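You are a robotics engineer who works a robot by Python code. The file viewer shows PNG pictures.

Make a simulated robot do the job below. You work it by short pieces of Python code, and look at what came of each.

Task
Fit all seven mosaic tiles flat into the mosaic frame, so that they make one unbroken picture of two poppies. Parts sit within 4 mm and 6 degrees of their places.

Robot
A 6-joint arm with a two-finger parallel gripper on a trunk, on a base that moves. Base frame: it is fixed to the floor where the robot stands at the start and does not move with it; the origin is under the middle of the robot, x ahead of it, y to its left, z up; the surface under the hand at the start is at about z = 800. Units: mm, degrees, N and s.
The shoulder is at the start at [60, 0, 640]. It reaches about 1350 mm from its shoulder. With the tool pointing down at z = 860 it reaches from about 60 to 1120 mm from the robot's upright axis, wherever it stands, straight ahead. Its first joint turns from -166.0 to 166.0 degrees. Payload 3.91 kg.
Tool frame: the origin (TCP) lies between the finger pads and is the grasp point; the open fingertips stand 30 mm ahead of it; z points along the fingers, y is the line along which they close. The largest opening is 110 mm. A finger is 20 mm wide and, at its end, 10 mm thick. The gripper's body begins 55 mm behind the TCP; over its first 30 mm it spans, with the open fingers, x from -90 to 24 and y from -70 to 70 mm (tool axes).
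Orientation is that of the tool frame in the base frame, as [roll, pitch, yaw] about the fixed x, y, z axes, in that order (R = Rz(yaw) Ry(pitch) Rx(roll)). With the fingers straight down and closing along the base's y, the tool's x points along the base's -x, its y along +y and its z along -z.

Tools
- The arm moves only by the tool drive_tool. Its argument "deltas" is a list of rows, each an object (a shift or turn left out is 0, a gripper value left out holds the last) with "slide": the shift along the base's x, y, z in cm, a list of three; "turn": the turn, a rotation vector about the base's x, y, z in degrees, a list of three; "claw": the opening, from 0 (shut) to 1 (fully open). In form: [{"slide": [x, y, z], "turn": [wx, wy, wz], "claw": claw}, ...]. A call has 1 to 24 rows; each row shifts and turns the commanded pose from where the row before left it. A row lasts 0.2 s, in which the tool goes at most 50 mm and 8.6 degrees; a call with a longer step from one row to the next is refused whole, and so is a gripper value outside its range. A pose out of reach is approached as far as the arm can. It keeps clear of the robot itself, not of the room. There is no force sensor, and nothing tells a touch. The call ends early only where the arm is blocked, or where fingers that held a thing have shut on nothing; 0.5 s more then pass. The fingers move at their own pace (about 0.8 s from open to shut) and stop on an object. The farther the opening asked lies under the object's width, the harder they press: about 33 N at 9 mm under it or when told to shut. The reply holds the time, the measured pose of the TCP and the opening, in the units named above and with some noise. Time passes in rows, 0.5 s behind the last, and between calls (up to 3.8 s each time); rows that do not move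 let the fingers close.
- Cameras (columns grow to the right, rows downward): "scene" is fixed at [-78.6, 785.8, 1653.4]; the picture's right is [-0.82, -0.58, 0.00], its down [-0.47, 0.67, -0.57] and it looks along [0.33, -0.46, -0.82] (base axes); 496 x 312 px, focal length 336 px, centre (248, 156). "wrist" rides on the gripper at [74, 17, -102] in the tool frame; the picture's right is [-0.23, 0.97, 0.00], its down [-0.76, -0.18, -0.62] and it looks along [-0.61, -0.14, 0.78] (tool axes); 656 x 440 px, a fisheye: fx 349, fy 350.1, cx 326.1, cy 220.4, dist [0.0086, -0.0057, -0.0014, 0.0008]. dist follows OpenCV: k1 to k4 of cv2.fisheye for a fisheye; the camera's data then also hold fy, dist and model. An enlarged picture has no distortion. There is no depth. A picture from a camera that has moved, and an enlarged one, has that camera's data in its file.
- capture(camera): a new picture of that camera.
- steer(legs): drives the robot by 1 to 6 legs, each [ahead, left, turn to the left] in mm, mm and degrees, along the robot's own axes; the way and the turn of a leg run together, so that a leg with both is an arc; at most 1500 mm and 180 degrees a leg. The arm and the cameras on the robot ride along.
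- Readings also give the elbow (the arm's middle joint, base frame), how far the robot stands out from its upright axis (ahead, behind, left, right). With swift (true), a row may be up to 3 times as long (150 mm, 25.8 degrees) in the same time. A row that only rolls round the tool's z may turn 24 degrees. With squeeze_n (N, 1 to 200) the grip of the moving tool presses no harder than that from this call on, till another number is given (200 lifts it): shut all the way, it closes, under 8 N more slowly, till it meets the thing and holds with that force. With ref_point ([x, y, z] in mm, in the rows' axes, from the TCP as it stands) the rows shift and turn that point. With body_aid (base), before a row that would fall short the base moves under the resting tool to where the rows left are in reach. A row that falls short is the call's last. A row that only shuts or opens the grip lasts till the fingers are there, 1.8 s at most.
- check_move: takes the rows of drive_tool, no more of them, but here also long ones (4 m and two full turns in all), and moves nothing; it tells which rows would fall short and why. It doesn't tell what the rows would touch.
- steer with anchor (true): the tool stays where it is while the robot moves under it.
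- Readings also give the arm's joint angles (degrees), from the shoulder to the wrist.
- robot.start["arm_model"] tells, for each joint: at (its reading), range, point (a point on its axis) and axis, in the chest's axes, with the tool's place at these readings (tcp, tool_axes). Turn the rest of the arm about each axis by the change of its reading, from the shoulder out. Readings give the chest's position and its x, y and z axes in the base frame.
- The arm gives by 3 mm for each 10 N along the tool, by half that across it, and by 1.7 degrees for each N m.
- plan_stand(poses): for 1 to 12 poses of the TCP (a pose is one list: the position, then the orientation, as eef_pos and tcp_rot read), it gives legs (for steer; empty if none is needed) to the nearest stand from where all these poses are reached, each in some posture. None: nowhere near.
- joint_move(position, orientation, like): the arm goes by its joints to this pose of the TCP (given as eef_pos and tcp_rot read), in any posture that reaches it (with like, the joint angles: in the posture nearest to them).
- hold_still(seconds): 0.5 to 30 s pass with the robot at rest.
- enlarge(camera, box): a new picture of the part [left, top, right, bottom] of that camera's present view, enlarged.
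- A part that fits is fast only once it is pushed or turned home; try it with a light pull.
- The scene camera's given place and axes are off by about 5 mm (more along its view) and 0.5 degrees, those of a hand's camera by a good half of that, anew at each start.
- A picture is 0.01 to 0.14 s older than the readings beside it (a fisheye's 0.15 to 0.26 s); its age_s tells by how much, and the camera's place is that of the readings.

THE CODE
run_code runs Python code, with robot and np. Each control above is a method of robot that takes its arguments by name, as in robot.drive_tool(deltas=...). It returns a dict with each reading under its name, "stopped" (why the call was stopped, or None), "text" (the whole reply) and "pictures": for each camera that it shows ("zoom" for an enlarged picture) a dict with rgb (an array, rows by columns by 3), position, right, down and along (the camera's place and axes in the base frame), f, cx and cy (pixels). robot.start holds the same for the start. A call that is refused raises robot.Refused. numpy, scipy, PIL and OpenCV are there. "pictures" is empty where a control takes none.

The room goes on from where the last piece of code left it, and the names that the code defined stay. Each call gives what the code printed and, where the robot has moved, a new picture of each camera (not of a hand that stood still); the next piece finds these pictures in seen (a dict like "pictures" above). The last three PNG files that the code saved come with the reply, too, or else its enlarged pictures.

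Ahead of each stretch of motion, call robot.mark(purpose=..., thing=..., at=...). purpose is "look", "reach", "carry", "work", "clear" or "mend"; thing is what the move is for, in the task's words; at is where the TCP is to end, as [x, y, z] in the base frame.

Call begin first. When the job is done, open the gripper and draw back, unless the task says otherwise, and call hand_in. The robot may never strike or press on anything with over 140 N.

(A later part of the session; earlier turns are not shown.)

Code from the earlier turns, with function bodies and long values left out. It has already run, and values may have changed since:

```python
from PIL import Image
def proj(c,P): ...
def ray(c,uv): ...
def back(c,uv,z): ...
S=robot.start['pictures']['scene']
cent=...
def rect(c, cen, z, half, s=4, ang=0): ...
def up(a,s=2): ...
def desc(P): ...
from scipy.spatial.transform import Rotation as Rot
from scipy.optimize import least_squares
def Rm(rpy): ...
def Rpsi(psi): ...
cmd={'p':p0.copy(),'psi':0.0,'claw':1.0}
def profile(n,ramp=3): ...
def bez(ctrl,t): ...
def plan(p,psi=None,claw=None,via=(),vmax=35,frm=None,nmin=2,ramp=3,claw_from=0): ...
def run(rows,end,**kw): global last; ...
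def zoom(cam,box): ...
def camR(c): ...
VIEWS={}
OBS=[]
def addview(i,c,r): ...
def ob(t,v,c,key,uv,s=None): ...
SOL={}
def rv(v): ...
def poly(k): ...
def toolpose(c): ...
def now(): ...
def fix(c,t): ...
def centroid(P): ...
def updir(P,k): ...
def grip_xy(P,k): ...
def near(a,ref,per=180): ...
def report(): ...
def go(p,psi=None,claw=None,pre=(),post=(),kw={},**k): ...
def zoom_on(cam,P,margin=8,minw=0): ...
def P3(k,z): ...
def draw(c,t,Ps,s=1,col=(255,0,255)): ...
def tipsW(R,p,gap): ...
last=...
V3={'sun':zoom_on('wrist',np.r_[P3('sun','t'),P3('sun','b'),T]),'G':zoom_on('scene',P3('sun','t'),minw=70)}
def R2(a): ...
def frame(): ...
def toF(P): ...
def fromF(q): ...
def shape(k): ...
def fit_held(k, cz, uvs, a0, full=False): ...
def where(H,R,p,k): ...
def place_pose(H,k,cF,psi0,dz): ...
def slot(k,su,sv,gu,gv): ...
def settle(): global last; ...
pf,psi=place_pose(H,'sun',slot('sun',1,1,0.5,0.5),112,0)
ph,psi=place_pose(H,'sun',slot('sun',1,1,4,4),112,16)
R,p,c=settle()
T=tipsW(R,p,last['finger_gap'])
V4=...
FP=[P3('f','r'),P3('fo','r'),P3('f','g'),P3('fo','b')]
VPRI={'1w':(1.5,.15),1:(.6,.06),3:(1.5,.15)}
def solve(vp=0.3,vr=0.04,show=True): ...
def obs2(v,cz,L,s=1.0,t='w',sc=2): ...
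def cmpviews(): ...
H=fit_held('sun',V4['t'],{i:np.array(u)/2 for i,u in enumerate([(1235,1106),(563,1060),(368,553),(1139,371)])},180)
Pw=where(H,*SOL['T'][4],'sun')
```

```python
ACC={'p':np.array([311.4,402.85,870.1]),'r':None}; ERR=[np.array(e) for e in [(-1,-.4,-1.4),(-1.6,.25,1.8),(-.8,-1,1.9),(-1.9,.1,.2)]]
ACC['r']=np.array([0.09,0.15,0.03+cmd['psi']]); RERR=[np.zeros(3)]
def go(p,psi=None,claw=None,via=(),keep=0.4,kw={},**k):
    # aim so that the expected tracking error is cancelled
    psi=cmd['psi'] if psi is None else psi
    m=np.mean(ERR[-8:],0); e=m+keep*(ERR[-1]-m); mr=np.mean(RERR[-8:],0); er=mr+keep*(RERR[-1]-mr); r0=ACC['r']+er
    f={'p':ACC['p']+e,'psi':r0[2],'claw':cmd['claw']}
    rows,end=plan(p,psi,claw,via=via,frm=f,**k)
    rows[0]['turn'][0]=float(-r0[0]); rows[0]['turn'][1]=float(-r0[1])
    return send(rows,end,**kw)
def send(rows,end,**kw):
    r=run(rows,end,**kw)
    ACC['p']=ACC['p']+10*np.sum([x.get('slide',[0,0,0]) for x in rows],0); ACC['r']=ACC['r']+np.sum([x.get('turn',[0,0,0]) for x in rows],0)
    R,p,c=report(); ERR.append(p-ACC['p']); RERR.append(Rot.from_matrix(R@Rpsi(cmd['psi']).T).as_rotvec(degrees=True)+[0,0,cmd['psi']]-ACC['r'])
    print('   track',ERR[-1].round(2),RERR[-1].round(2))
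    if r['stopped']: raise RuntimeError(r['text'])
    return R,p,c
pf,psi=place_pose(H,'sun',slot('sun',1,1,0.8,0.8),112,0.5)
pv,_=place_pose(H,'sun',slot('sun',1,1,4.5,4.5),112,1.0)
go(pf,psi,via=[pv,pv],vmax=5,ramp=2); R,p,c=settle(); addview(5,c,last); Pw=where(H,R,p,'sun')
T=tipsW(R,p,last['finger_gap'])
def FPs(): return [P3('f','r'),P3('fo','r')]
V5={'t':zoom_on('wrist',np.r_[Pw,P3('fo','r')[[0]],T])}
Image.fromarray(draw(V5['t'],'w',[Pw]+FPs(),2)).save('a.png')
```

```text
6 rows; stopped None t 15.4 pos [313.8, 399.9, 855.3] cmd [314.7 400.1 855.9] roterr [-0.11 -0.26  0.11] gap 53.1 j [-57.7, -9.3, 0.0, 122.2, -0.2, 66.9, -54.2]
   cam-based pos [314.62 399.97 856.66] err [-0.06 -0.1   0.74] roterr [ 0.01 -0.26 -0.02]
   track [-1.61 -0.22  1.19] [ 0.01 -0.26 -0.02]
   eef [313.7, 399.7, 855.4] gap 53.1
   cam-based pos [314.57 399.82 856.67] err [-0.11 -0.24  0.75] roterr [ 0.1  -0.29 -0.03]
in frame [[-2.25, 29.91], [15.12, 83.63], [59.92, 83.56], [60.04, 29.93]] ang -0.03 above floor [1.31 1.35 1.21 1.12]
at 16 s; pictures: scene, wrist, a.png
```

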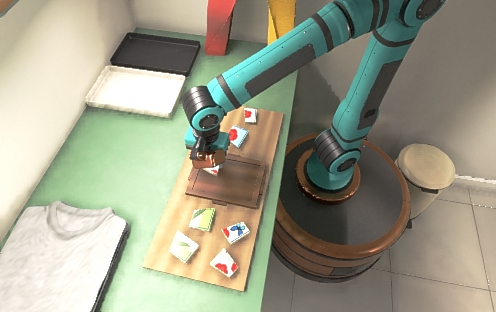

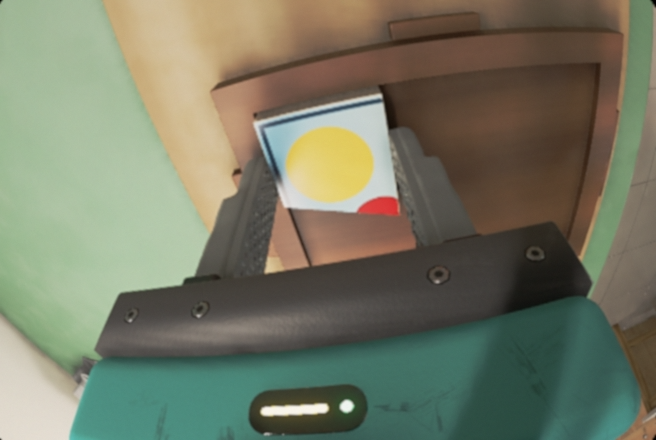

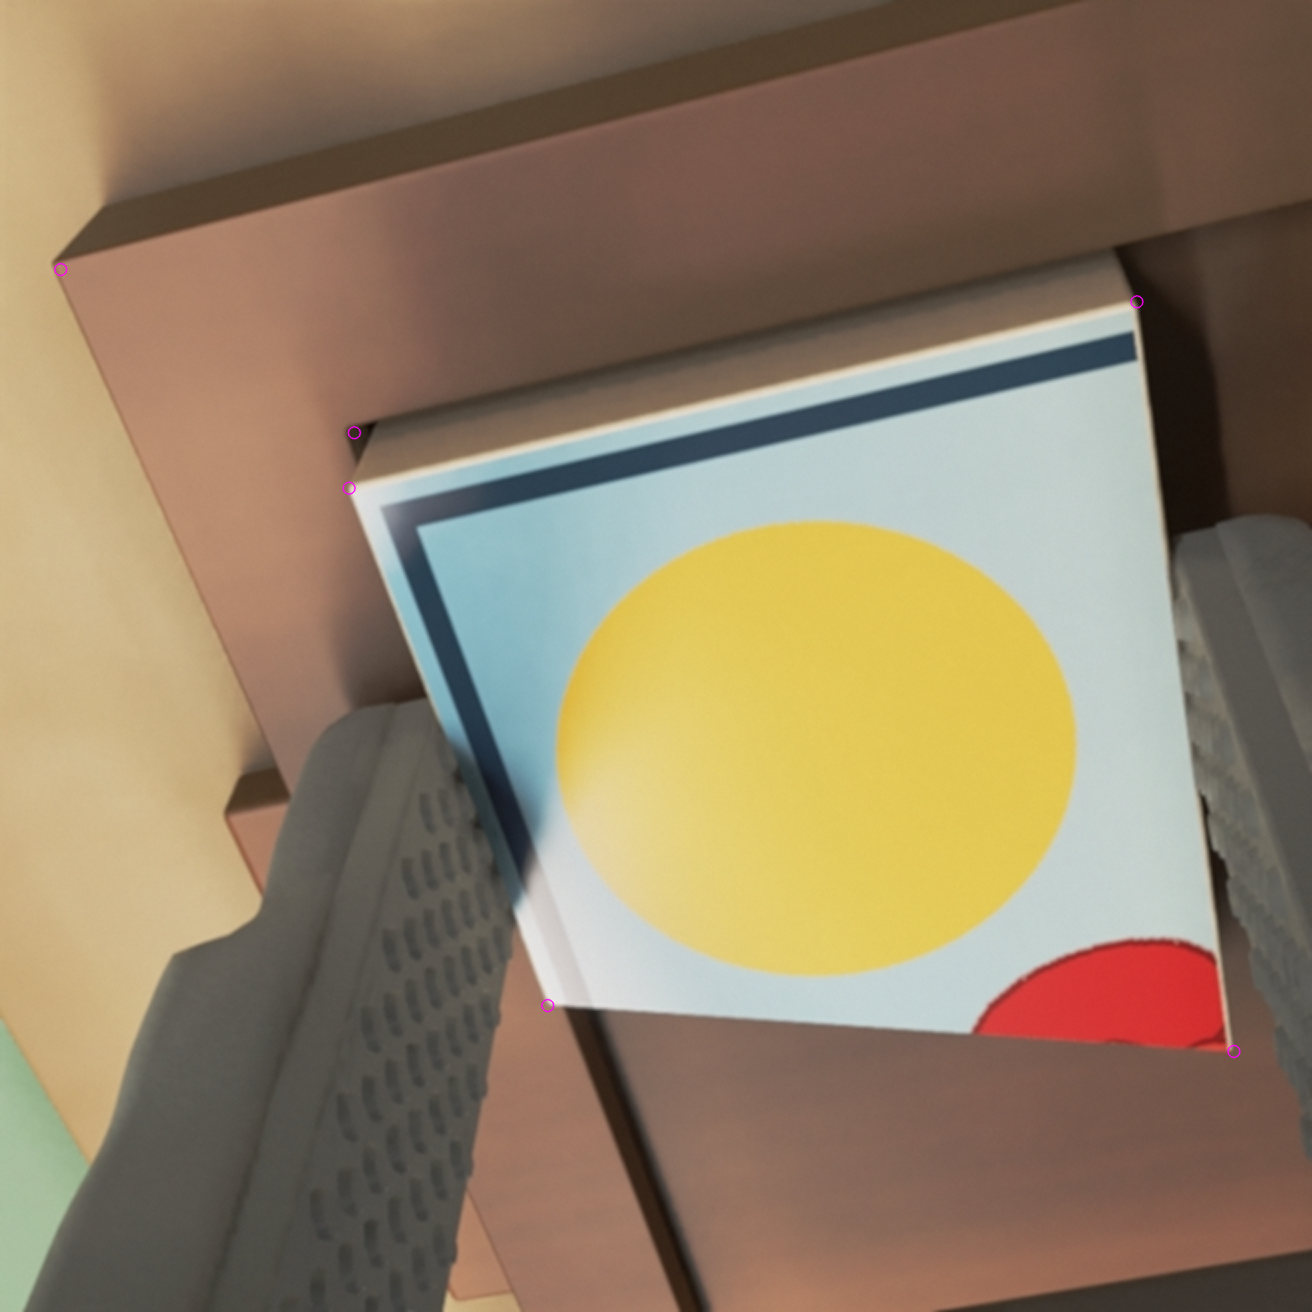

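```python
def release(name,dz,claw=0.66,dxy=(0,0)):
    robot.mark(purpose='clear',thing=name,at=(cmd['p']+[0,0,0]).tolist())
    rows=([{'slide':[dxy[0]/10,dxy[1]/10,-dz/10]}] if (abs(dz)>0.3 or np.hypot(*dxy)>0.3) else [])+[{'claw':claw}]
    return send(rows,{'claw':claw})
NAME={'sun':'mosaic tile with the sun','sky':'mosaic tile with the large poppy','leafA':'mosaic tile with the left leaf','leafB':'mosaic tile with the right leaf','small':'mosaic tile with half of the small poppy','fly':'mosaic tile with the butterfly','mid':'middle mosaic tile'}
def reach(k,psi0,depth,claw=0.68,h=60):
    P=poly(k); g=np.r_[grip_xy(P,k),SOL['z']['t']-depth+30]; psi=near(updir(P,k)-90,psi0)
    robot.mark(purpose='reach',thing=NAME[k],at=g.tolist())
    go(g,psi,claw,via=[cmd['p']+[0,0,h],g+[0,0,h+15]],keep=0,claw_from=0.15)
    return settle()
release(NAME['sun'],1.0)
R,p,c=reach('sky',100,5.0); addview(6,c,last)
T=tipsW(R,p,last['finger_gap']); print('depth',SOL['z']['t']-T[:,2])
V6={'t':zoom_on('wrist',np.r_[P3('sky','t'),P3('sky','b'),T]),'G':zoom_on('scene',Pw,minw=60)}
Image.fromarray(draw(V6['t'],'w',[P3('sky','t'),T],2)).save('a.png')
Image.fromarray(draw(V6['G'],'s',[Pw-[0,0,1.2]]+FPs(),3)).save('b.png')
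```

```text
2 rows; stopped None t 16.6 pos [314.7, 399.9, 855.3] cmd [314.7 400.1 855.9] roterr [-0.15 -0.17  0.1 ] gap 72.3 j [-57.7, -9.3, 0.0, 122.3, -0.2, 66.8, -54.2]
   cam-based pos [314.07 400.2  854.09] err [-0.61  0.13 -1.84] roterr [ 0.08 -0.11 -0.04]
   track [-2.16  0.01 -0.38] [ 0.08 -0.11 -0.04]
9 rows; stopped None t 18.8 pos [316.9, 268.0, 848.6] cmd [316.6 270.  847.9] roterr [-0.18 -0.13  0.22] gap 75.2 j [-46.4, -19.4, 0.0, 131.3, -0.2, 68.2, -52.9]
   cam-based pos [316.23 269.1  847.52] err [-0.36 -0.89 -0.38] roterr [-0.14 -0.04  0.18]
   track [-1.88 -1.1   0.17] [-0.11 -0.17  0.16]
   eef [316.8, 268.0, 848.7] gap 75.2
   cam-based pos [316.08 269.01 847.54] err [-0.51 -0.98 -0.36] roterr [-0.12  0.03  0.04]
depth [5.12593353 5.19633755 5.1655882  5.23599221]
at 19 s; pictures: scene, wrist, a.png, b.png
```

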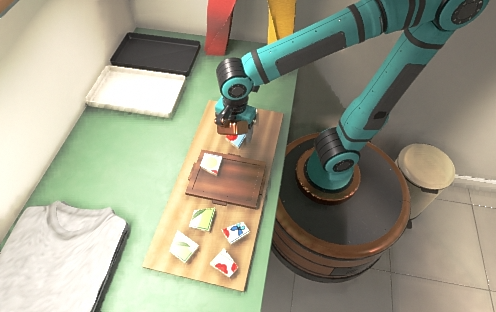

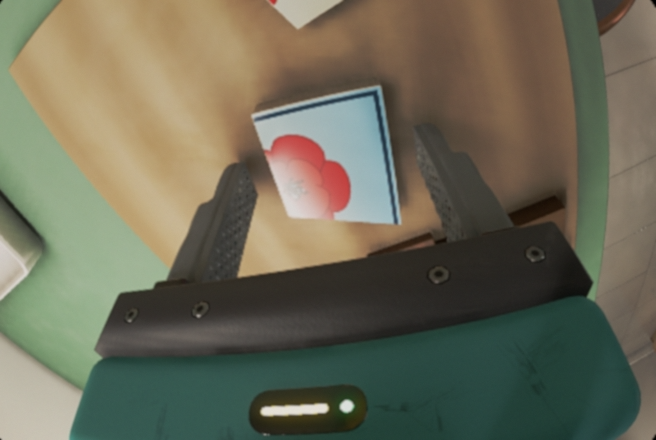

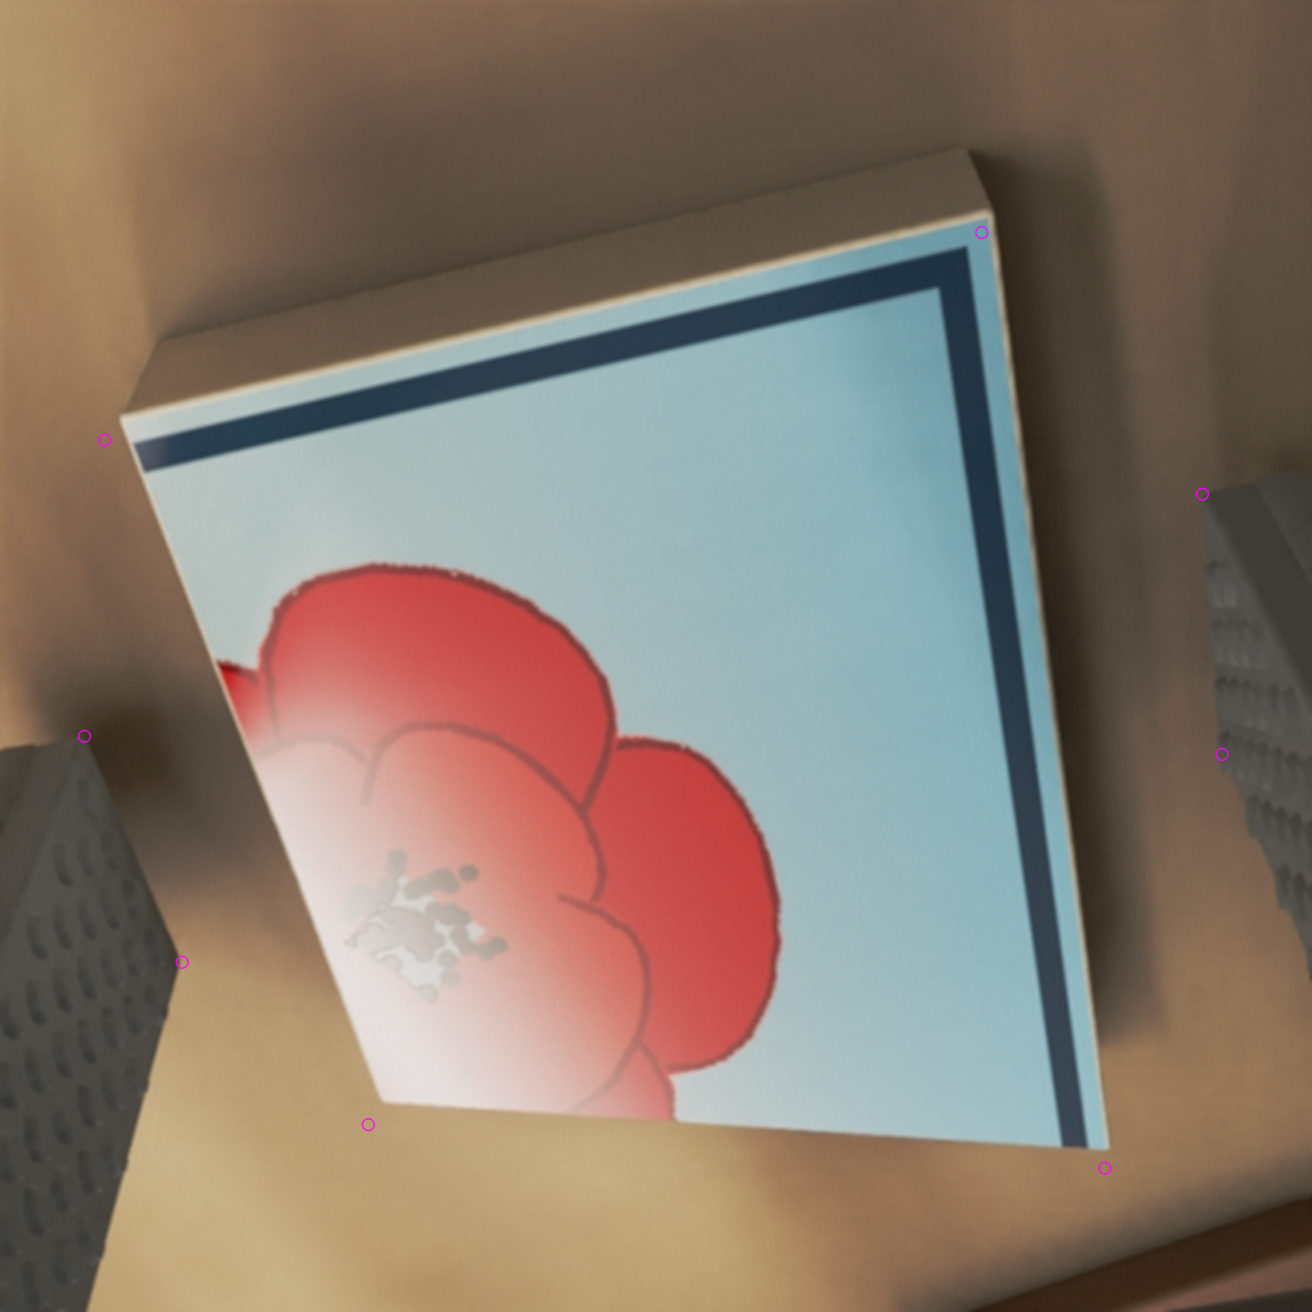

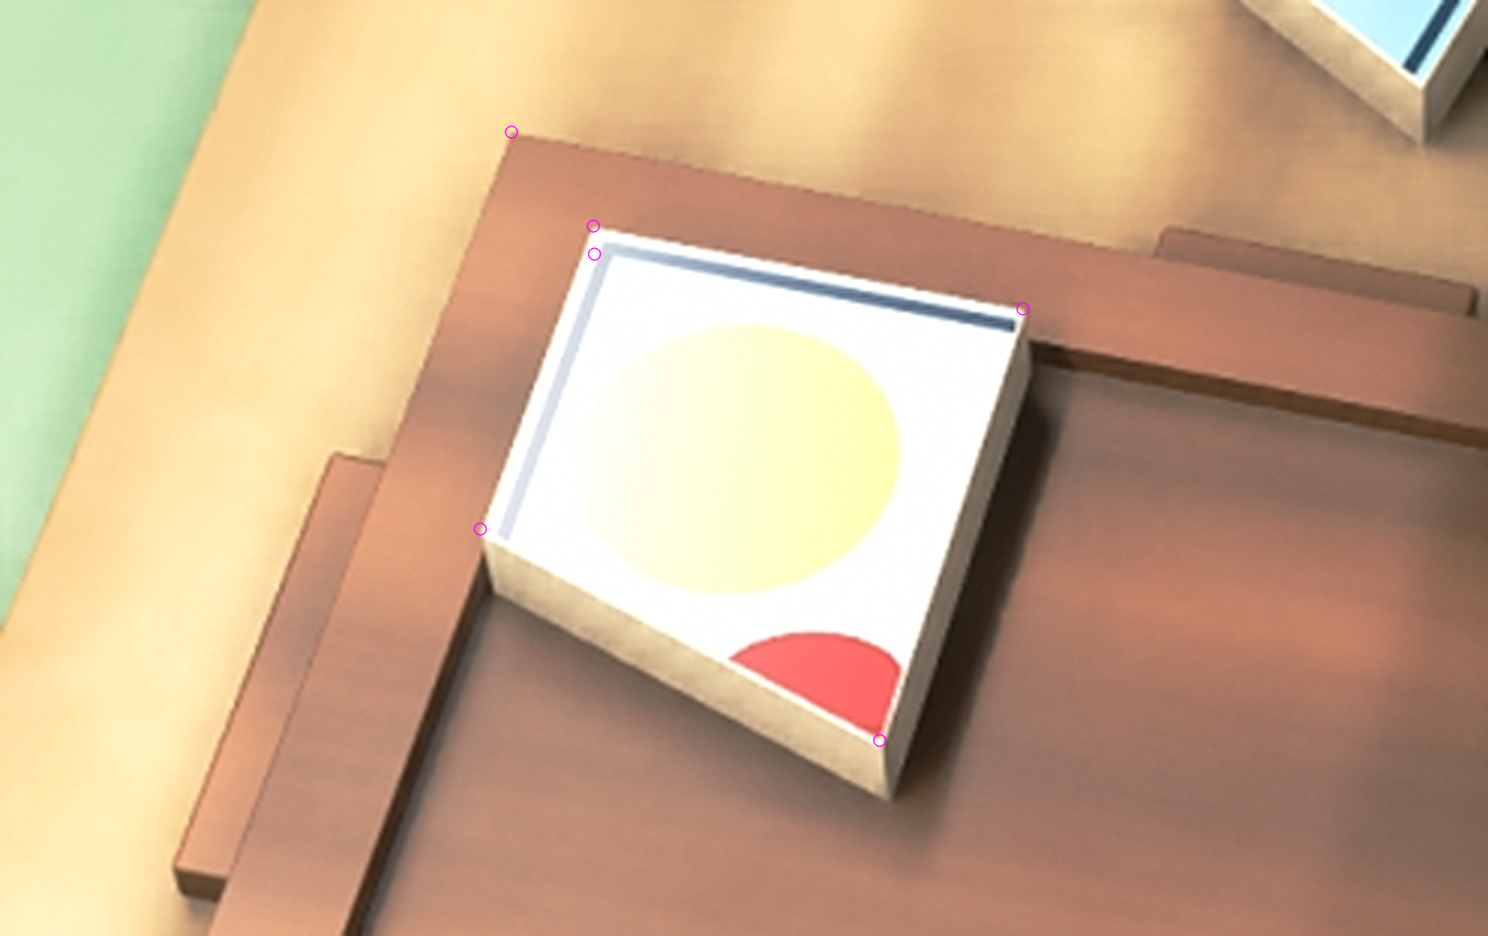

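```python
obs2(6,V6['t'],[(('sky',0,'t'),(119,415)),(('sky',1,'t'),(993,209)),(('sky',2,'t'),(1111,1150)),(('sky',3,'t'),(381,1102)),(('sky',0,'b'),(159,340)),(('sky',1,'b'),(965,146))])
obs2(6,V6['t'],[(('tip',1,-1),(85,738)),(('tip',-1,-1),(181,962)),(('tip',1,1),(1204,492))],2)
obs2(5,V5['t'],[(('fo',0,'r'),(52,263)),(('fo',0,'b'),(104,207)),(('f',0,'r'),(346,428)),(('f',0,'r',3),(564,1009)),(('f',0,'r',3),(681,1311)),(('f',0,'g',3),(586,1010)),(('f',0,'g',3),(703,1311)),(('f',0,'r',1),(1310,201)),(('fo',0,'r',3),(523,1311)),(('fo',0,'r',1),(1088,0))])
for i in range(4): SOL['xy'][('Sun',i)]=Pw[i,:2]
obs2(0,V6['G'],[(('Sun',0,'T'),(883,742)),(('Sun',1,'T'),(483,536)),(('Sun',2,'T'),(594,227)),(('Sun',3,'T'),(1027,311)),(('Sun',0,'g'),(890,801)),(('Sun',1,'g'),(494,590))],0.6,'s',3)
solve(0.8,0.08); cmpviews()
ACCV={1:(418.3,229.5,925.7),2:(420.8,229.25,847.1),4:(311.4,402.85,870.1),5:(316.23,400.19,855.47),6:tuple(ACC['p'])}
for v,a in ACCV.items(): print(v,'BA-acc',(SOL['T'][v][1]-a).round(2))
print(toF(poly('Sun')).round(2),frame()[3])
R,p=SOL['T'][6]; print('depth',SOL['z']['t']-tipsW(R,p,75)[:,2], grip_xy(poly('sky'),'sky')-p[:2])
```

```text
rms 0.56 scene [ 0.77  1.61  5.67 -0.02  0.5   0.11] wrist [-1.75  2.36 -4.55 -0.17 -0.12  0.07] +- [0.44 0.45 0.53 0.15 0.15 0.08]
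z {'t': 822.05, 'b': 809.49, 'r': 822.04, 'g': 816.6, 'T': 829.16} +- [0.78 0.15 0.34 0.4 ] tip [ 9.73 29.82  0.71]
  out w 4 ('f', 1, 'r', 2) [-2.4  0. ]
0 BA [ 637.36  188.69 1023.63] cam-BA [ 0.15 -0.11  0.32] [ 0.01 -0.   -0.01] eef-BA [-0.16  0.41 -0.33]
1 BA [417.23 228.89 924.43] cam-BA [ 0.05  0.22 -0.18] [-0.    0.01  0.  ] eef-BA [-0.03  0.41 -0.23]
2 BA [419.16 229.11 848.09] cam-BA [0.01 0.4  0.81] [ 0.01  0.04 -0.02] eef-BA [-0.56  0.39 -1.39]
1w BA [417.54 230.05 924.43] cam-BA [-0.25 -0.95 -0.18] [ 0.02 -0.02  0.06] eef-BA [-0.34 -0.75 -0.23]
4 BA [309.47 402.86 870.43] cam-BA [-0.01  0.1  -0.08] [0.01 0.01 0.04] eef-BA [0.83 0.14 0.17]
5 BA [314.02 399.94 856.58] cam-BA [ 0.54 -0.12  0.1 ] [-0.01  0.01 -0.02] eef-BA [-0.32 -0.24 -1.18]
6 BA [316.88 269.41 848.38] cam-BA [-0.8  -0.4  -0.84] [-0.    0.02 -0.01] eef-BA [-0.08 -1.41  0.32]
1 BA-acc [-1.07 -0.61 -1.27]
2 BA-acc [-1.64 -0.14  0.99]
4 BA-acc [-1.93  0.01  0.33]
5 BA-acc [-2.21 -0.25  1.11]
6 BA-acc [-1.23 -0.79  1.03]
[[-2.32 29.6 ]
 [14.57 83.31]
 [59.99 83.58]
 [59.99 29.41]] [60.68935054 84.60311595]
depth [3.45307585 3.49521015 3.49366349 3.53579779] [-0.30152466  0.25552816]
at 19 s; pictures: none, as the robot has not moved
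```

```python
def errmean(n=6):
    vs=[v for v in ACCV if v in SOL['T'] and v!=1][-n:]; return np.mean([SOL['T'][v][1]-ACCV[v] for v in vs],0)
def go(p,psi=None,claw=None,via=(),keep=0,kw={},e=None,**k):
    psi=cmd['psi'] if psi is None else psi
    e=errmean() if e is None else e; r0=ACC['r']+np.mean(RERR[-8:],0)
    f={'p':ACC['p']+e,'psi':r0[2],'claw':cmd['claw']}
    rows,end=plan(p,psi,claw,via=via,frm=f,**k)
    rows[0]['turn'][0]=float(-r0[0]); rows[0]['turn'][1]=float(-r0[1])
    return send(rows,end,**kw)
def view(i,c): addview(i,c,last); ACCV[i]=ACC['p'].copy()
def close(d=(0,0,0)):
    rows=([{'slide':(np.array(d)/10).tolist(),'claw':cmd['claw']-0.05}] if np.any(d) else [])+[{'claw':0.0}]
    return send(rows,{'claw':0.0,'p':cmd['p']+d})
def held_guess(k,R,p):
    Hh=(P3(k,'t')-p)@R; Hh[:,1]-=Hh[:,1].mean(); return Hh
R,p=SOL['T'][6]; H=held_guess('sky',R,p-[0,0,1])
close((0,0,-1))
assert 51<last['finger_gap']<56
pf,psi=place_pose(H,'sky',slot('sky',-1,1,1.2,0.8),-68,0)
ph,psi=place_pose(H,'sky',slot('sky',-1,1,1.2,3),-68,22)
robot.mark(purpose='carry',thing=NAME['sky'],at=pf.tolist())
go(ph,psi,via=[cmd['p']+[0,0,75],ph+[0,0,40]]); R,p,c=settle(); view(7,c); Pw=where(H,R,p,'sky')
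T=tipsW(R,p,last['finger_gap'])
V7={'t':zoom_on('wrist',np.r_[Pw,P3('fo','r')[[3]],T]),'G':zoom_on('scene',Pw,minw=70),'l':zoom_on('wrist',np.r_[P3('f','r')[[2]],P3('fo','r')[[2]]],minw=80)}
Image.fromarray(draw(V7['t'],'w',[Pw,P3('Sun','T')]+FPs(),2)).save('a.png')
Image.fromarray(draw(V7['G'],'s',[Pw]+FPs(),3)).save('b.png')
Image.fromarray(draw(V7['l'],'w',FPs(),1)).save('c.png')
```

```text
2 rows; stopped None t 20.5 pos [316.3, 267.9, 846.7] cmd [316.6 270.  846.9] roterr [-0.1  -0.02  0.12] gap 53.2 j [-46.3, -19.4, 0.0, 131.4, 0.0, 68.2, -52.9]
   cam-based pos [317.06 268.41 847.48] err [ 0.47 -1.58  0.58] roterr [-0.01  0.1  -0.04]
   track [-1.04 -1.79  1.13] [ 0.02 -0.02 -0.06]
23 rows; stopped None t 25.6 pos [290.8, 455.6, 873.9] cmd [290.4 454.6 876.5] roterr [0.24 0.21 0.24] gap 53.0 j [-63.2, -6.5, 0.0, 117.4, 0.2, 68.8, 130.8]
   cam-based pos [289.36 454.54 875.06] err [-1.03 -0.09 -1.43] roterr [0.16 0.18 0.29]
   track [-2.78 -0.38 -0.56] [0.16 0.07 0.3 ]
   eef [290.9, 455.7, 873.7] gap 53.0
   cam-based pos [289.43 454.76 874.85] err [-0.96  0.13 -1.63] roterr [0.17 0.15 0.3 ]
in frame [[-59.9, 26.84], [-60.22, 80.5], [11.96, 81.01], [-4.98, 27.01]] ang 0.3 above floor [20.47 20.37 20.25 20.38]
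at 26 s; pictures: scene, wrist, a.png, b.png, c.png
```

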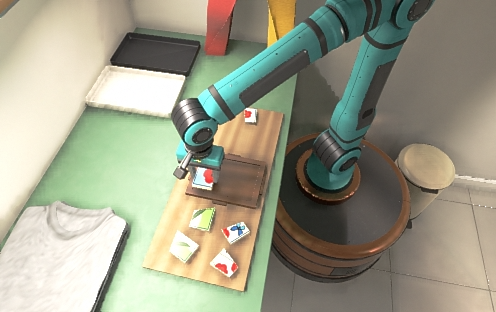

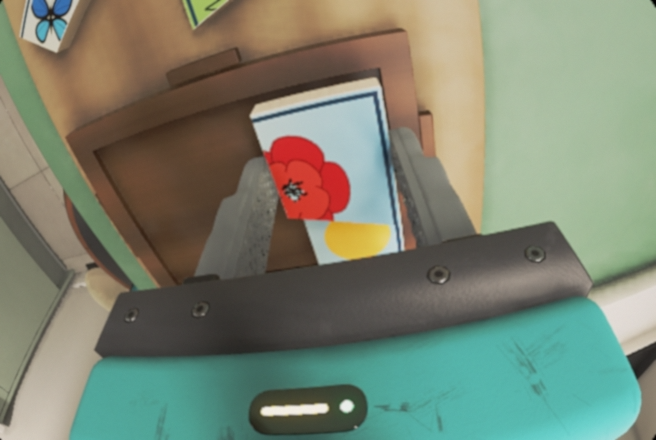

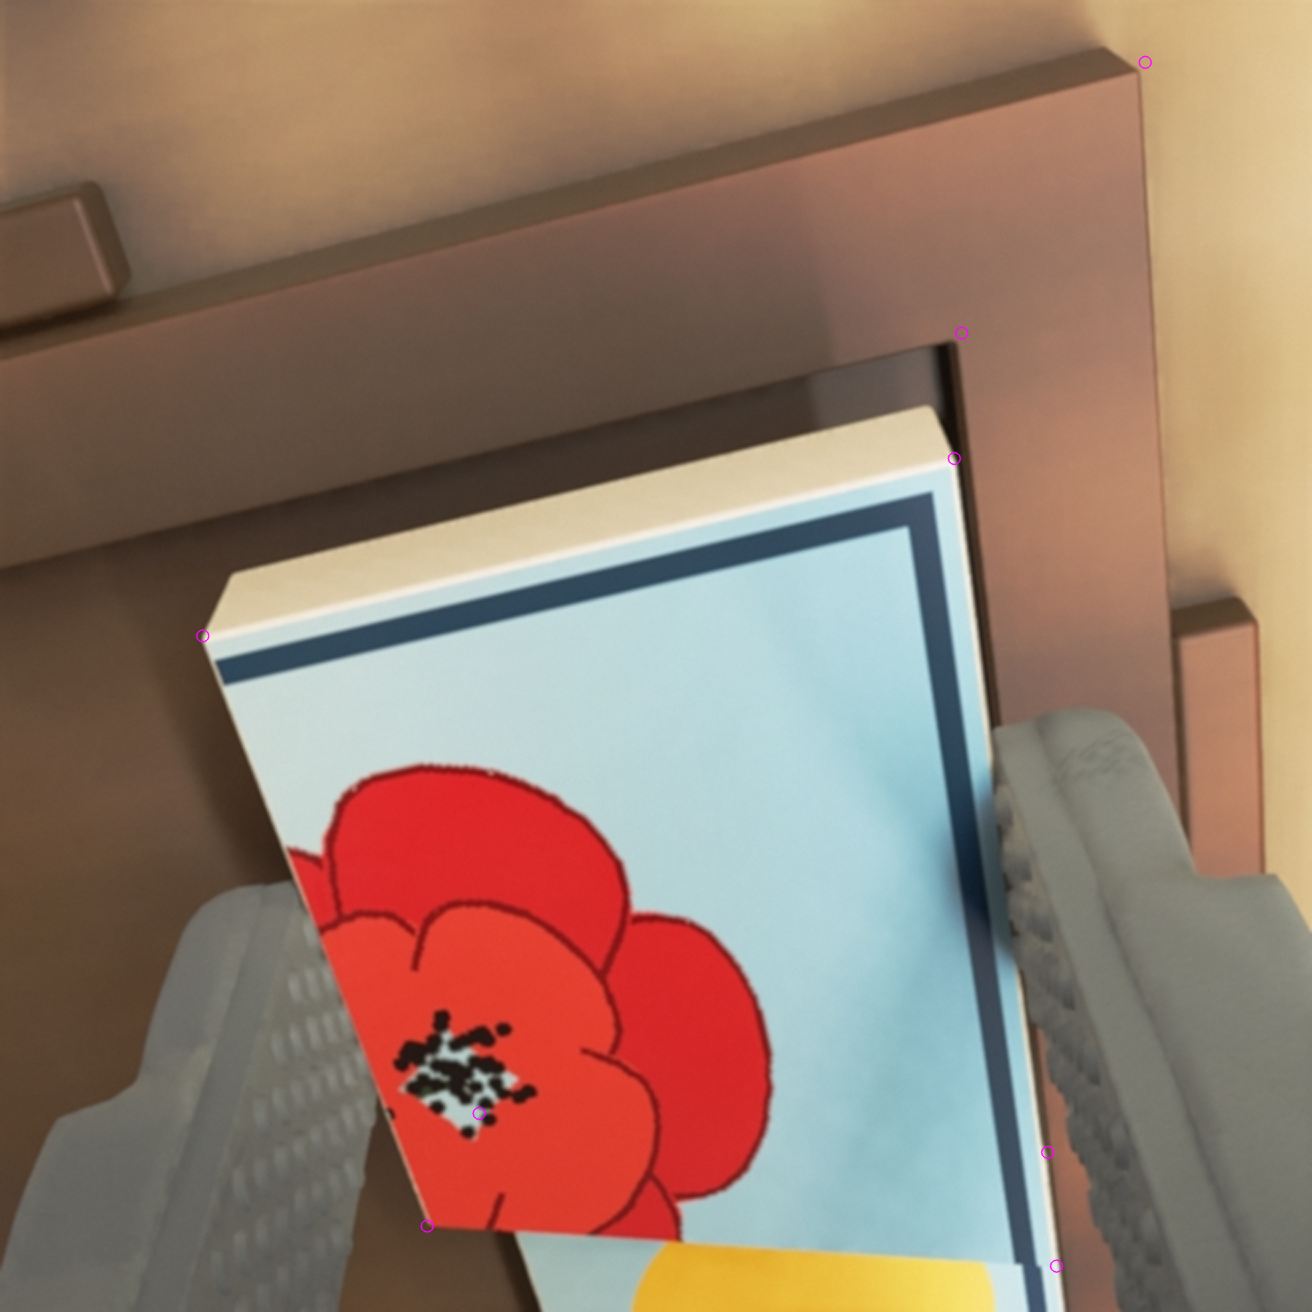

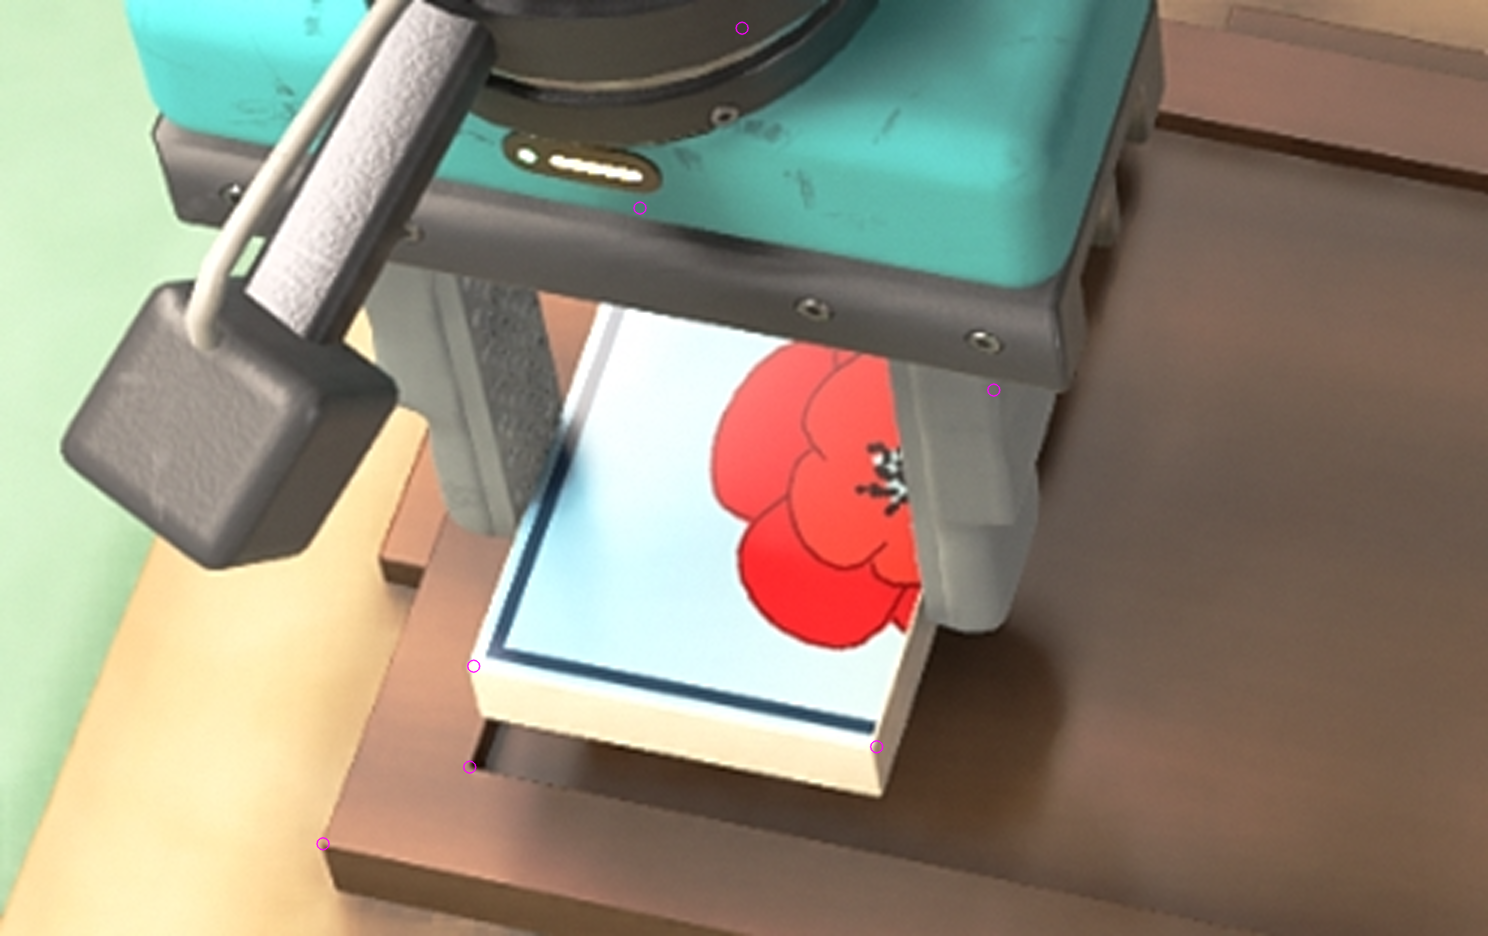

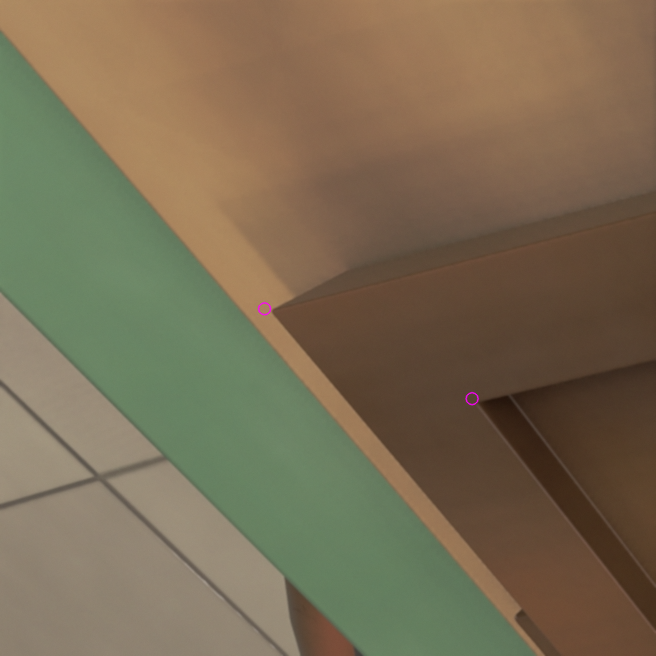

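```python
obs2(7,V7['t'],[(('fo',3,'r'),(1140,72)),(('fo',3,'b'),(1103,46)),(('f',3,'r'),(956,341)),(('f',3,'r',2),(0,569)),(('fo',3,'r',2),(0,360)),(('f',3,'g',0),(937,345)),(('Sun',0,'T',3),(514,1234)),(('Sun',0,'T',3),(543,1311))])
obs2(7,V7['l'],[(('fo',2,'r'),(272,311)),(('fo',2,'b'),(352,269)),(('f',2,'r'),(477,402)),(('f',2,'r',1),(655,630)),(('f',2,'g',1),(508,396)),(('f',2,'g',1),(655,585))],1.3,sc=1)
solve(0.8,0.08)
def d2(L,s=2): return {i:np.array(u)/s for i,u in enumerate(L) if u is not None}
H=fit_held('sky',V7['t'],d2([(202,636),(955,458),(1058,1266),(427,1226)]),0)
R,p=SOL['T'][7]; Pw=where(H,R,p,'sky'); print(proj(fix(V7['G'],'s'),Pw[:2])*3,'BA-acc',p-ACCV[7],errmean())
def gaps(k,Q):
    # Q: outline in frame coordinates; gaps to walls and to tiles already laid
    h=frame()[3]; out={'L':Q[:,0].min()+h[0],'R':h[0]-Q[:,0].max(),'B':Q[:,1].min()+h[1],'T':h[1]-Q[:,1].max()}
    for o in cent:
        O=o[0].upper()+o[1:]
        if o==k or (O,0) not in SOL['xy']: continue
        Pq=toF(poly(O)); best=-1e9
        for X,Y in ((Q,Pq),(Pq,Q)):
            for i in range(4):
                e=X[(i+1)%4]-X[i]; n=np.array([-e[1],e[0]])/np.linalg.norm(e); best=max(best,((Y-X[i])@n).min())
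        out[o]=best
    return {a:round(float(b),2) for a,b in out.items() if b<8}
for g in [(1.5,2.2),(1.2,0.9)]: print(gaps('sky',shape('sky')+slot('sky',-1,1,*g)))
```

```text
rms 0.6 scene [0.88 1.94 7.11 0.01 0.5  0.1 ] wrist [-1.66  2.46 -4.58 -0.13 -0.15  0.05] +- [0.38 0.42 0.53 0.13 0.13 0.07]
z {'t': 821.94, 'b': 809.39, 'r': 822.29, 'g': 817.27, 'T': 829.83} +- [0.68 0.14 0.28 0.24] tip [ 9.73 29.82  0.72]
  out w 4 ('f', 1, 'r', 2) [-2.4  0. ]
  out w 7 ('f', 3, 'g', 0) [6.3 0. ]
held sky [  0.17   0.06 -24.99  -0.08   0.03   0.01] res [-0.1 -0.   0.  -0.1 -0.2  0.   0.2  0.1  0.1  0. ]
in frame [[-60.44, 27.24], [-60.8, 80.89], [11.32, 81.43], [-5.56, 27.45]] ang 0.34 above floor [20.81 20.75 20.45 20.58]
[[871.7263283  747.04132332]
 [467.70272513 666.32953498]] BA-acc [-2.53905702  0.17130638 -0.15126357] [-1.90253974 -0.26196375  0.58413337]
{'L': 1.48, 'T': 2.14, 'sun': 0.94}
{'L': 1.18, 'T': 0.84, 'sun': 1.61}
at 26 s; pictures: none, as the robot has not moved
```

```python
OBS[:]=[o for o in OBS if not(o[1]==7 and o[3]==('f',3,'g',0))]
solve(0.8,0.08)
def eblend(v,w=0.5): return w*(SOL['T'][v][1]-ACCV[v])+(1-w)*errmean()
def laid(): return [P3(o[0].upper()+o[1:],'T') for o in cent if (o[0].upper()+o[1:],0) in SOL['xy']]
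pf,psi=place_pose(H,'sky',slot('sky',-1,1,1.2,0.9),-68,0.4)
pv,_=place_pose(H,'sky',slot('sky',-1,1,1.3,2.2),-68,1.0)
go(pf,psi,via=[pv+[0,0,10],pv],vmax=6,ramp=2,e=eblend(7)); R,p,c=settle(); view(8,c); Pw=where(H,R,p,'sky')
T=tipsW(R,p,last['finger_gap'])
V8={'t':zoom_on('wrist',np.r_[Pw,P3('fo','r')[[3]],T]),'G':zoom_on('scene',Pw,minw=70)}
Image.fromarray(draw(V8['t'],'w',[Pw]+FPs(),2)).save('a.png')
Image.fromarray(draw(V8['G'],'s',[Pw]+FPs(),2)).save('b.png')
```

```text
rms 0.56 scene [0.96 1.96 7.14 0.01 0.49 0.1 ] wrist [-1.66  2.48 -4.56 -0.13 -0.15  0.05] +- [0.38 0.42 0.53 0.13 0.13 0.07]
z {'t': 821.95, 'b': 809.39, 'r': 822.29, 'g': 817.32, 'T': 829.88} +- [0.68 0.14 0.28 0.23] tip [ 9.73 29.82  0.72]
  out w 4 ('f', 1, 'r', 2) [-2.4  0. ]
6 rows; stopped None t 27.6 pos [293.2, 454.5, 855.3] cmd [292.3 454.9 855.3] roterr [0.28 0.11 0.27] gap 53.0 j [-62.8, -5.8, 0.0, 118.9, 0.2, 66.6, 130.4]
   cam-based pos [292.76 454.55 855.2 ] err [ 0.49 -0.37 -0.07] roterr [0.23 0.02 0.26]
   track [-1.76 -0.43  0.12] [ 0.26 -0.06  0.32]
   eef [292.9, 454.3, 855.2] gap 53.0
   cam-based pos [292.5  454.43 855.22] err [ 0.23 -0.49 -0.06] roterr [0.22 0.01 0.28]
in frame [[-58.76, 29.77], [-59.06, 83.42], [13.06, 83.88], [-3.88, 29.92]] ang 0.28 above floor [0.42 0.51 0.24 0.21]
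at 28 s; pictures: scene, wrist, a.png, b.png
```

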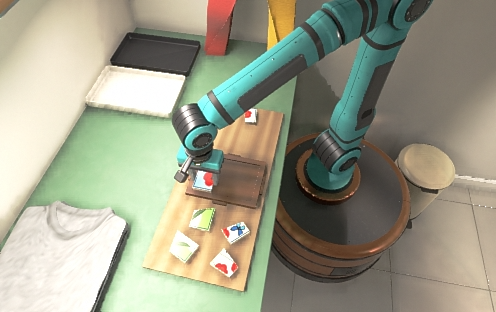

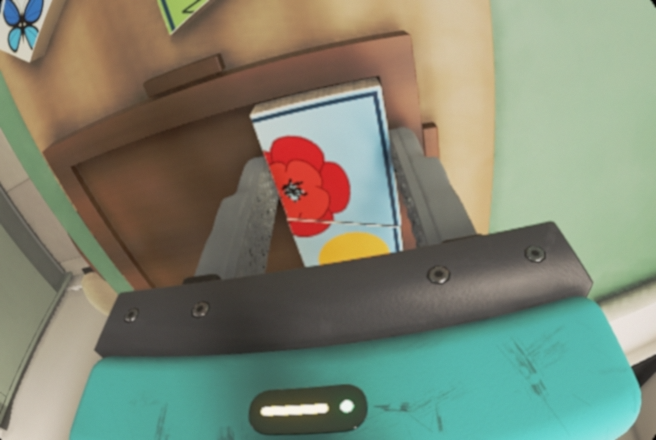

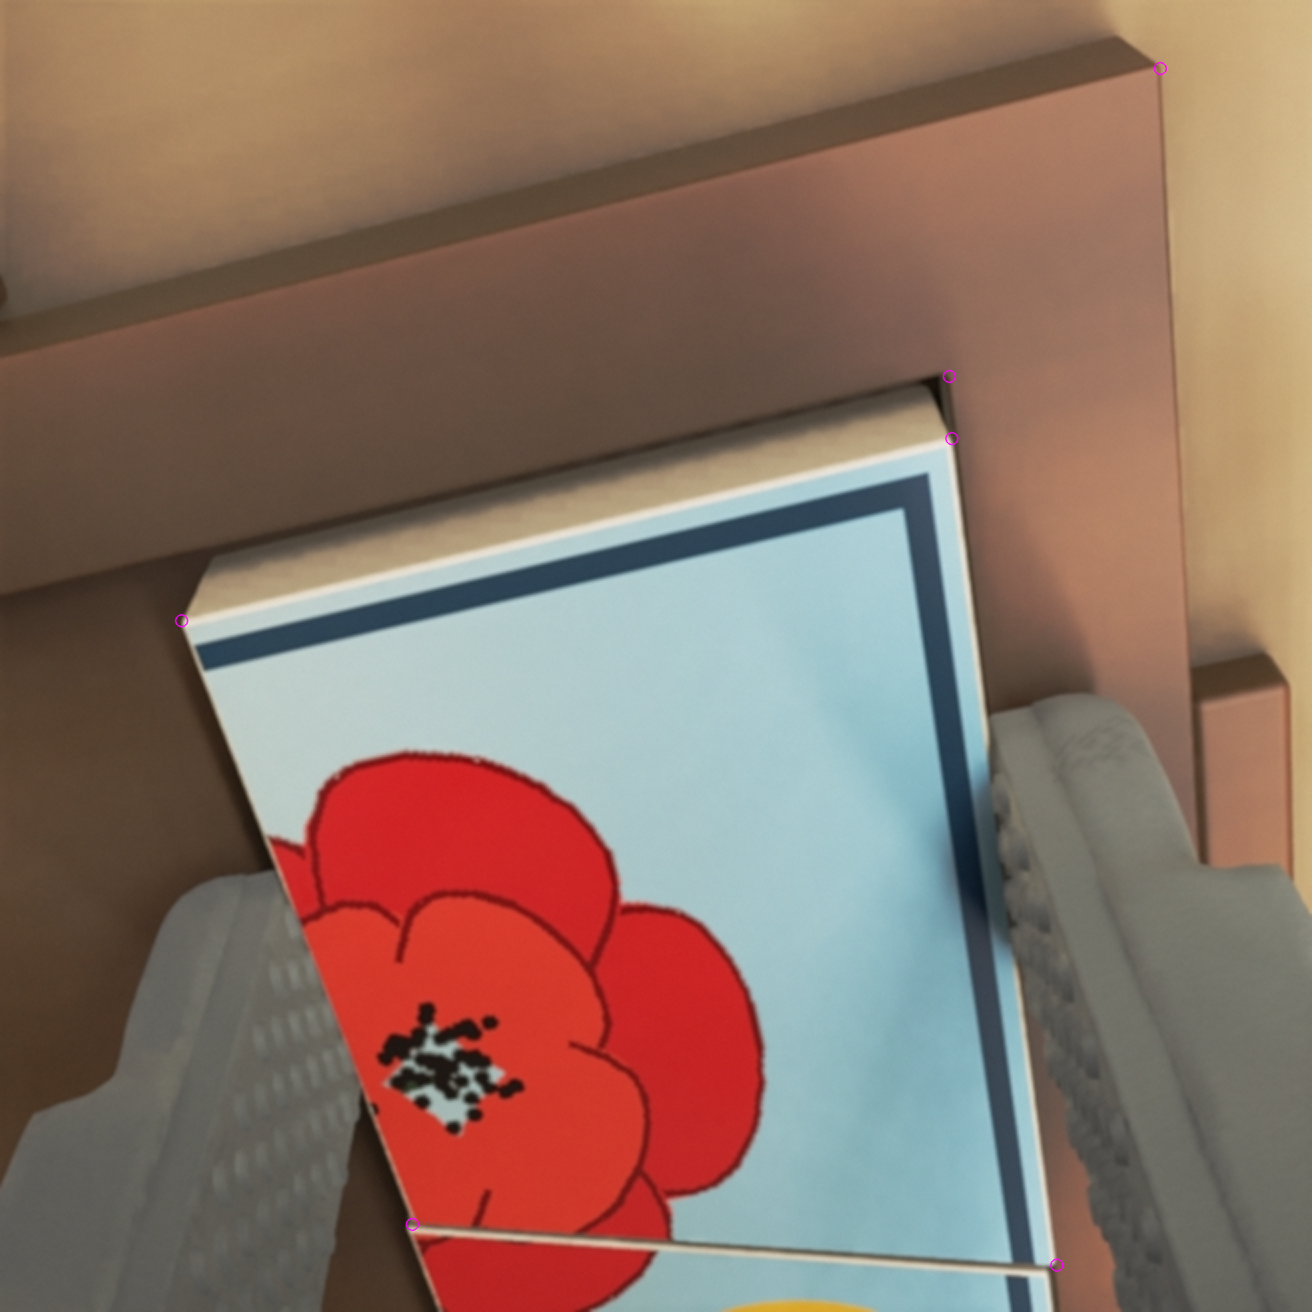

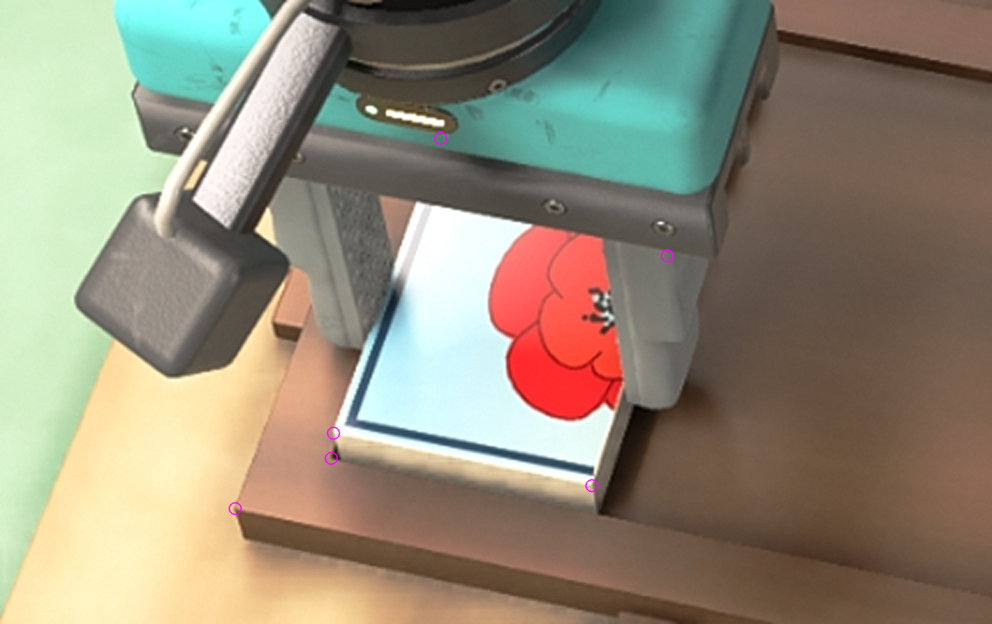

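```python
obs2(8,V8['t'],[(('fo',3,'r'),(1160,67)),(('fo',3,'b'),(1119,35)),(('f',3,'r'),(948,372)),(('f',3,'r',2),(0,594)),(('fo',3,'r',2),(0,357)),(('Sun',0,'T'),(414,1232)),(('Sun',1,'T'),(1053,1271))])
solve(0.8,0.08); Pw=where(H,*SOL['T'][8],'sky'); print(SOL['T'][8][1]-ACCV[8])
release(NAME['sky'],0.0)
R,p,c=reach('leafA',-68,4.8); view(9,c)
def pickviews(k,Pl):
    T=tipsW(R,p,last['finger_gap'])
    V={'t':zoom_on('wrist',np.r_[P3(k,'t'),P3(k,'b'),T]),'G':zoom_on('scene',Pl,margin=5,minw=60)}
    Image.fromarray(draw(V['t'],'w',[P3(k,'t')],2)).save('a.png')
    Image.fromarray(draw(V['G'],'s',[Pw]+laid()+[P3('fo','r')],3)).save('b.png'); return V
V9=pickviews('leafA',np.r_[Pw,P3('Sun','T')])
```

```text
rms 0.57 scene [1.02 2.55 7.15 0.04 0.48 0.11] wrist [-1.56  2.59 -4.52 -0.08 -0.18  0.04] +- [0.37 0.4  0.52 0.13 0.12 0.07]
z {'t': 821.88, 'b': 809.32, 'r': 822.23, 'g': 817.22, 'T': 829.77} +- [0.64 0.14 0.27 0.23] tip [ 9.72 29.82  0.72]
  out w 4 ('f', 1, 'r', 2) [-2.3  0. ]
in frame [[-58.53, 29.65], [-58.88, 83.29], [13.25, 83.82], [-3.65, 29.85]] ang 0.33 above floor [0.78 0.87 0.58 0.57]
[-2.02729681 -0.69563381  0.38355143]
1 rows; stopped None t 28.7 pos [293.0, 454.6, 855.0] cmd [292.3 454.9 855.3] roterr [0.15 0.17 0.27] gap 72.4 j [-62.8, -5.7, 0.0, 118.9, 0.2, 66.6, 130.4]
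   cam-based pos [292.6  454.72 854.99] err [ 0.33 -0.2  -0.29] roterr [0.15 0.07 0.28]
   track [-1.92 -0.26 -0.1 ] [ 0.18 -0.02  0.34]
8 rows; stopped None t 30.9 pos [227.4, 547.1, 845.9] cmd [227.4 548.7 847.1] roterr [-0.17  0.14  0.27] gap 75.2 j [-73.1, 0.5, 0.0, 113.3, 0.0, 66.2, 139.8]
   cam-based pos [226.37 547.39 847.68] err [-1.07 -1.28  0.6 ] roterr [-0.32  0.16  0.23]
   track [-2.99 -1.59  1.1 ] [-0.24  0.09  0.36]
   eef [227.4, 547.4, 845.6] gap 75.2
   cam-based pos [226.35 547.78 847.49] err [-1.08 -0.9   0.41] roterr [-0.33  0.17  0.23]
at 31 s; pictures: scene, wrist, a.png, b.png
```

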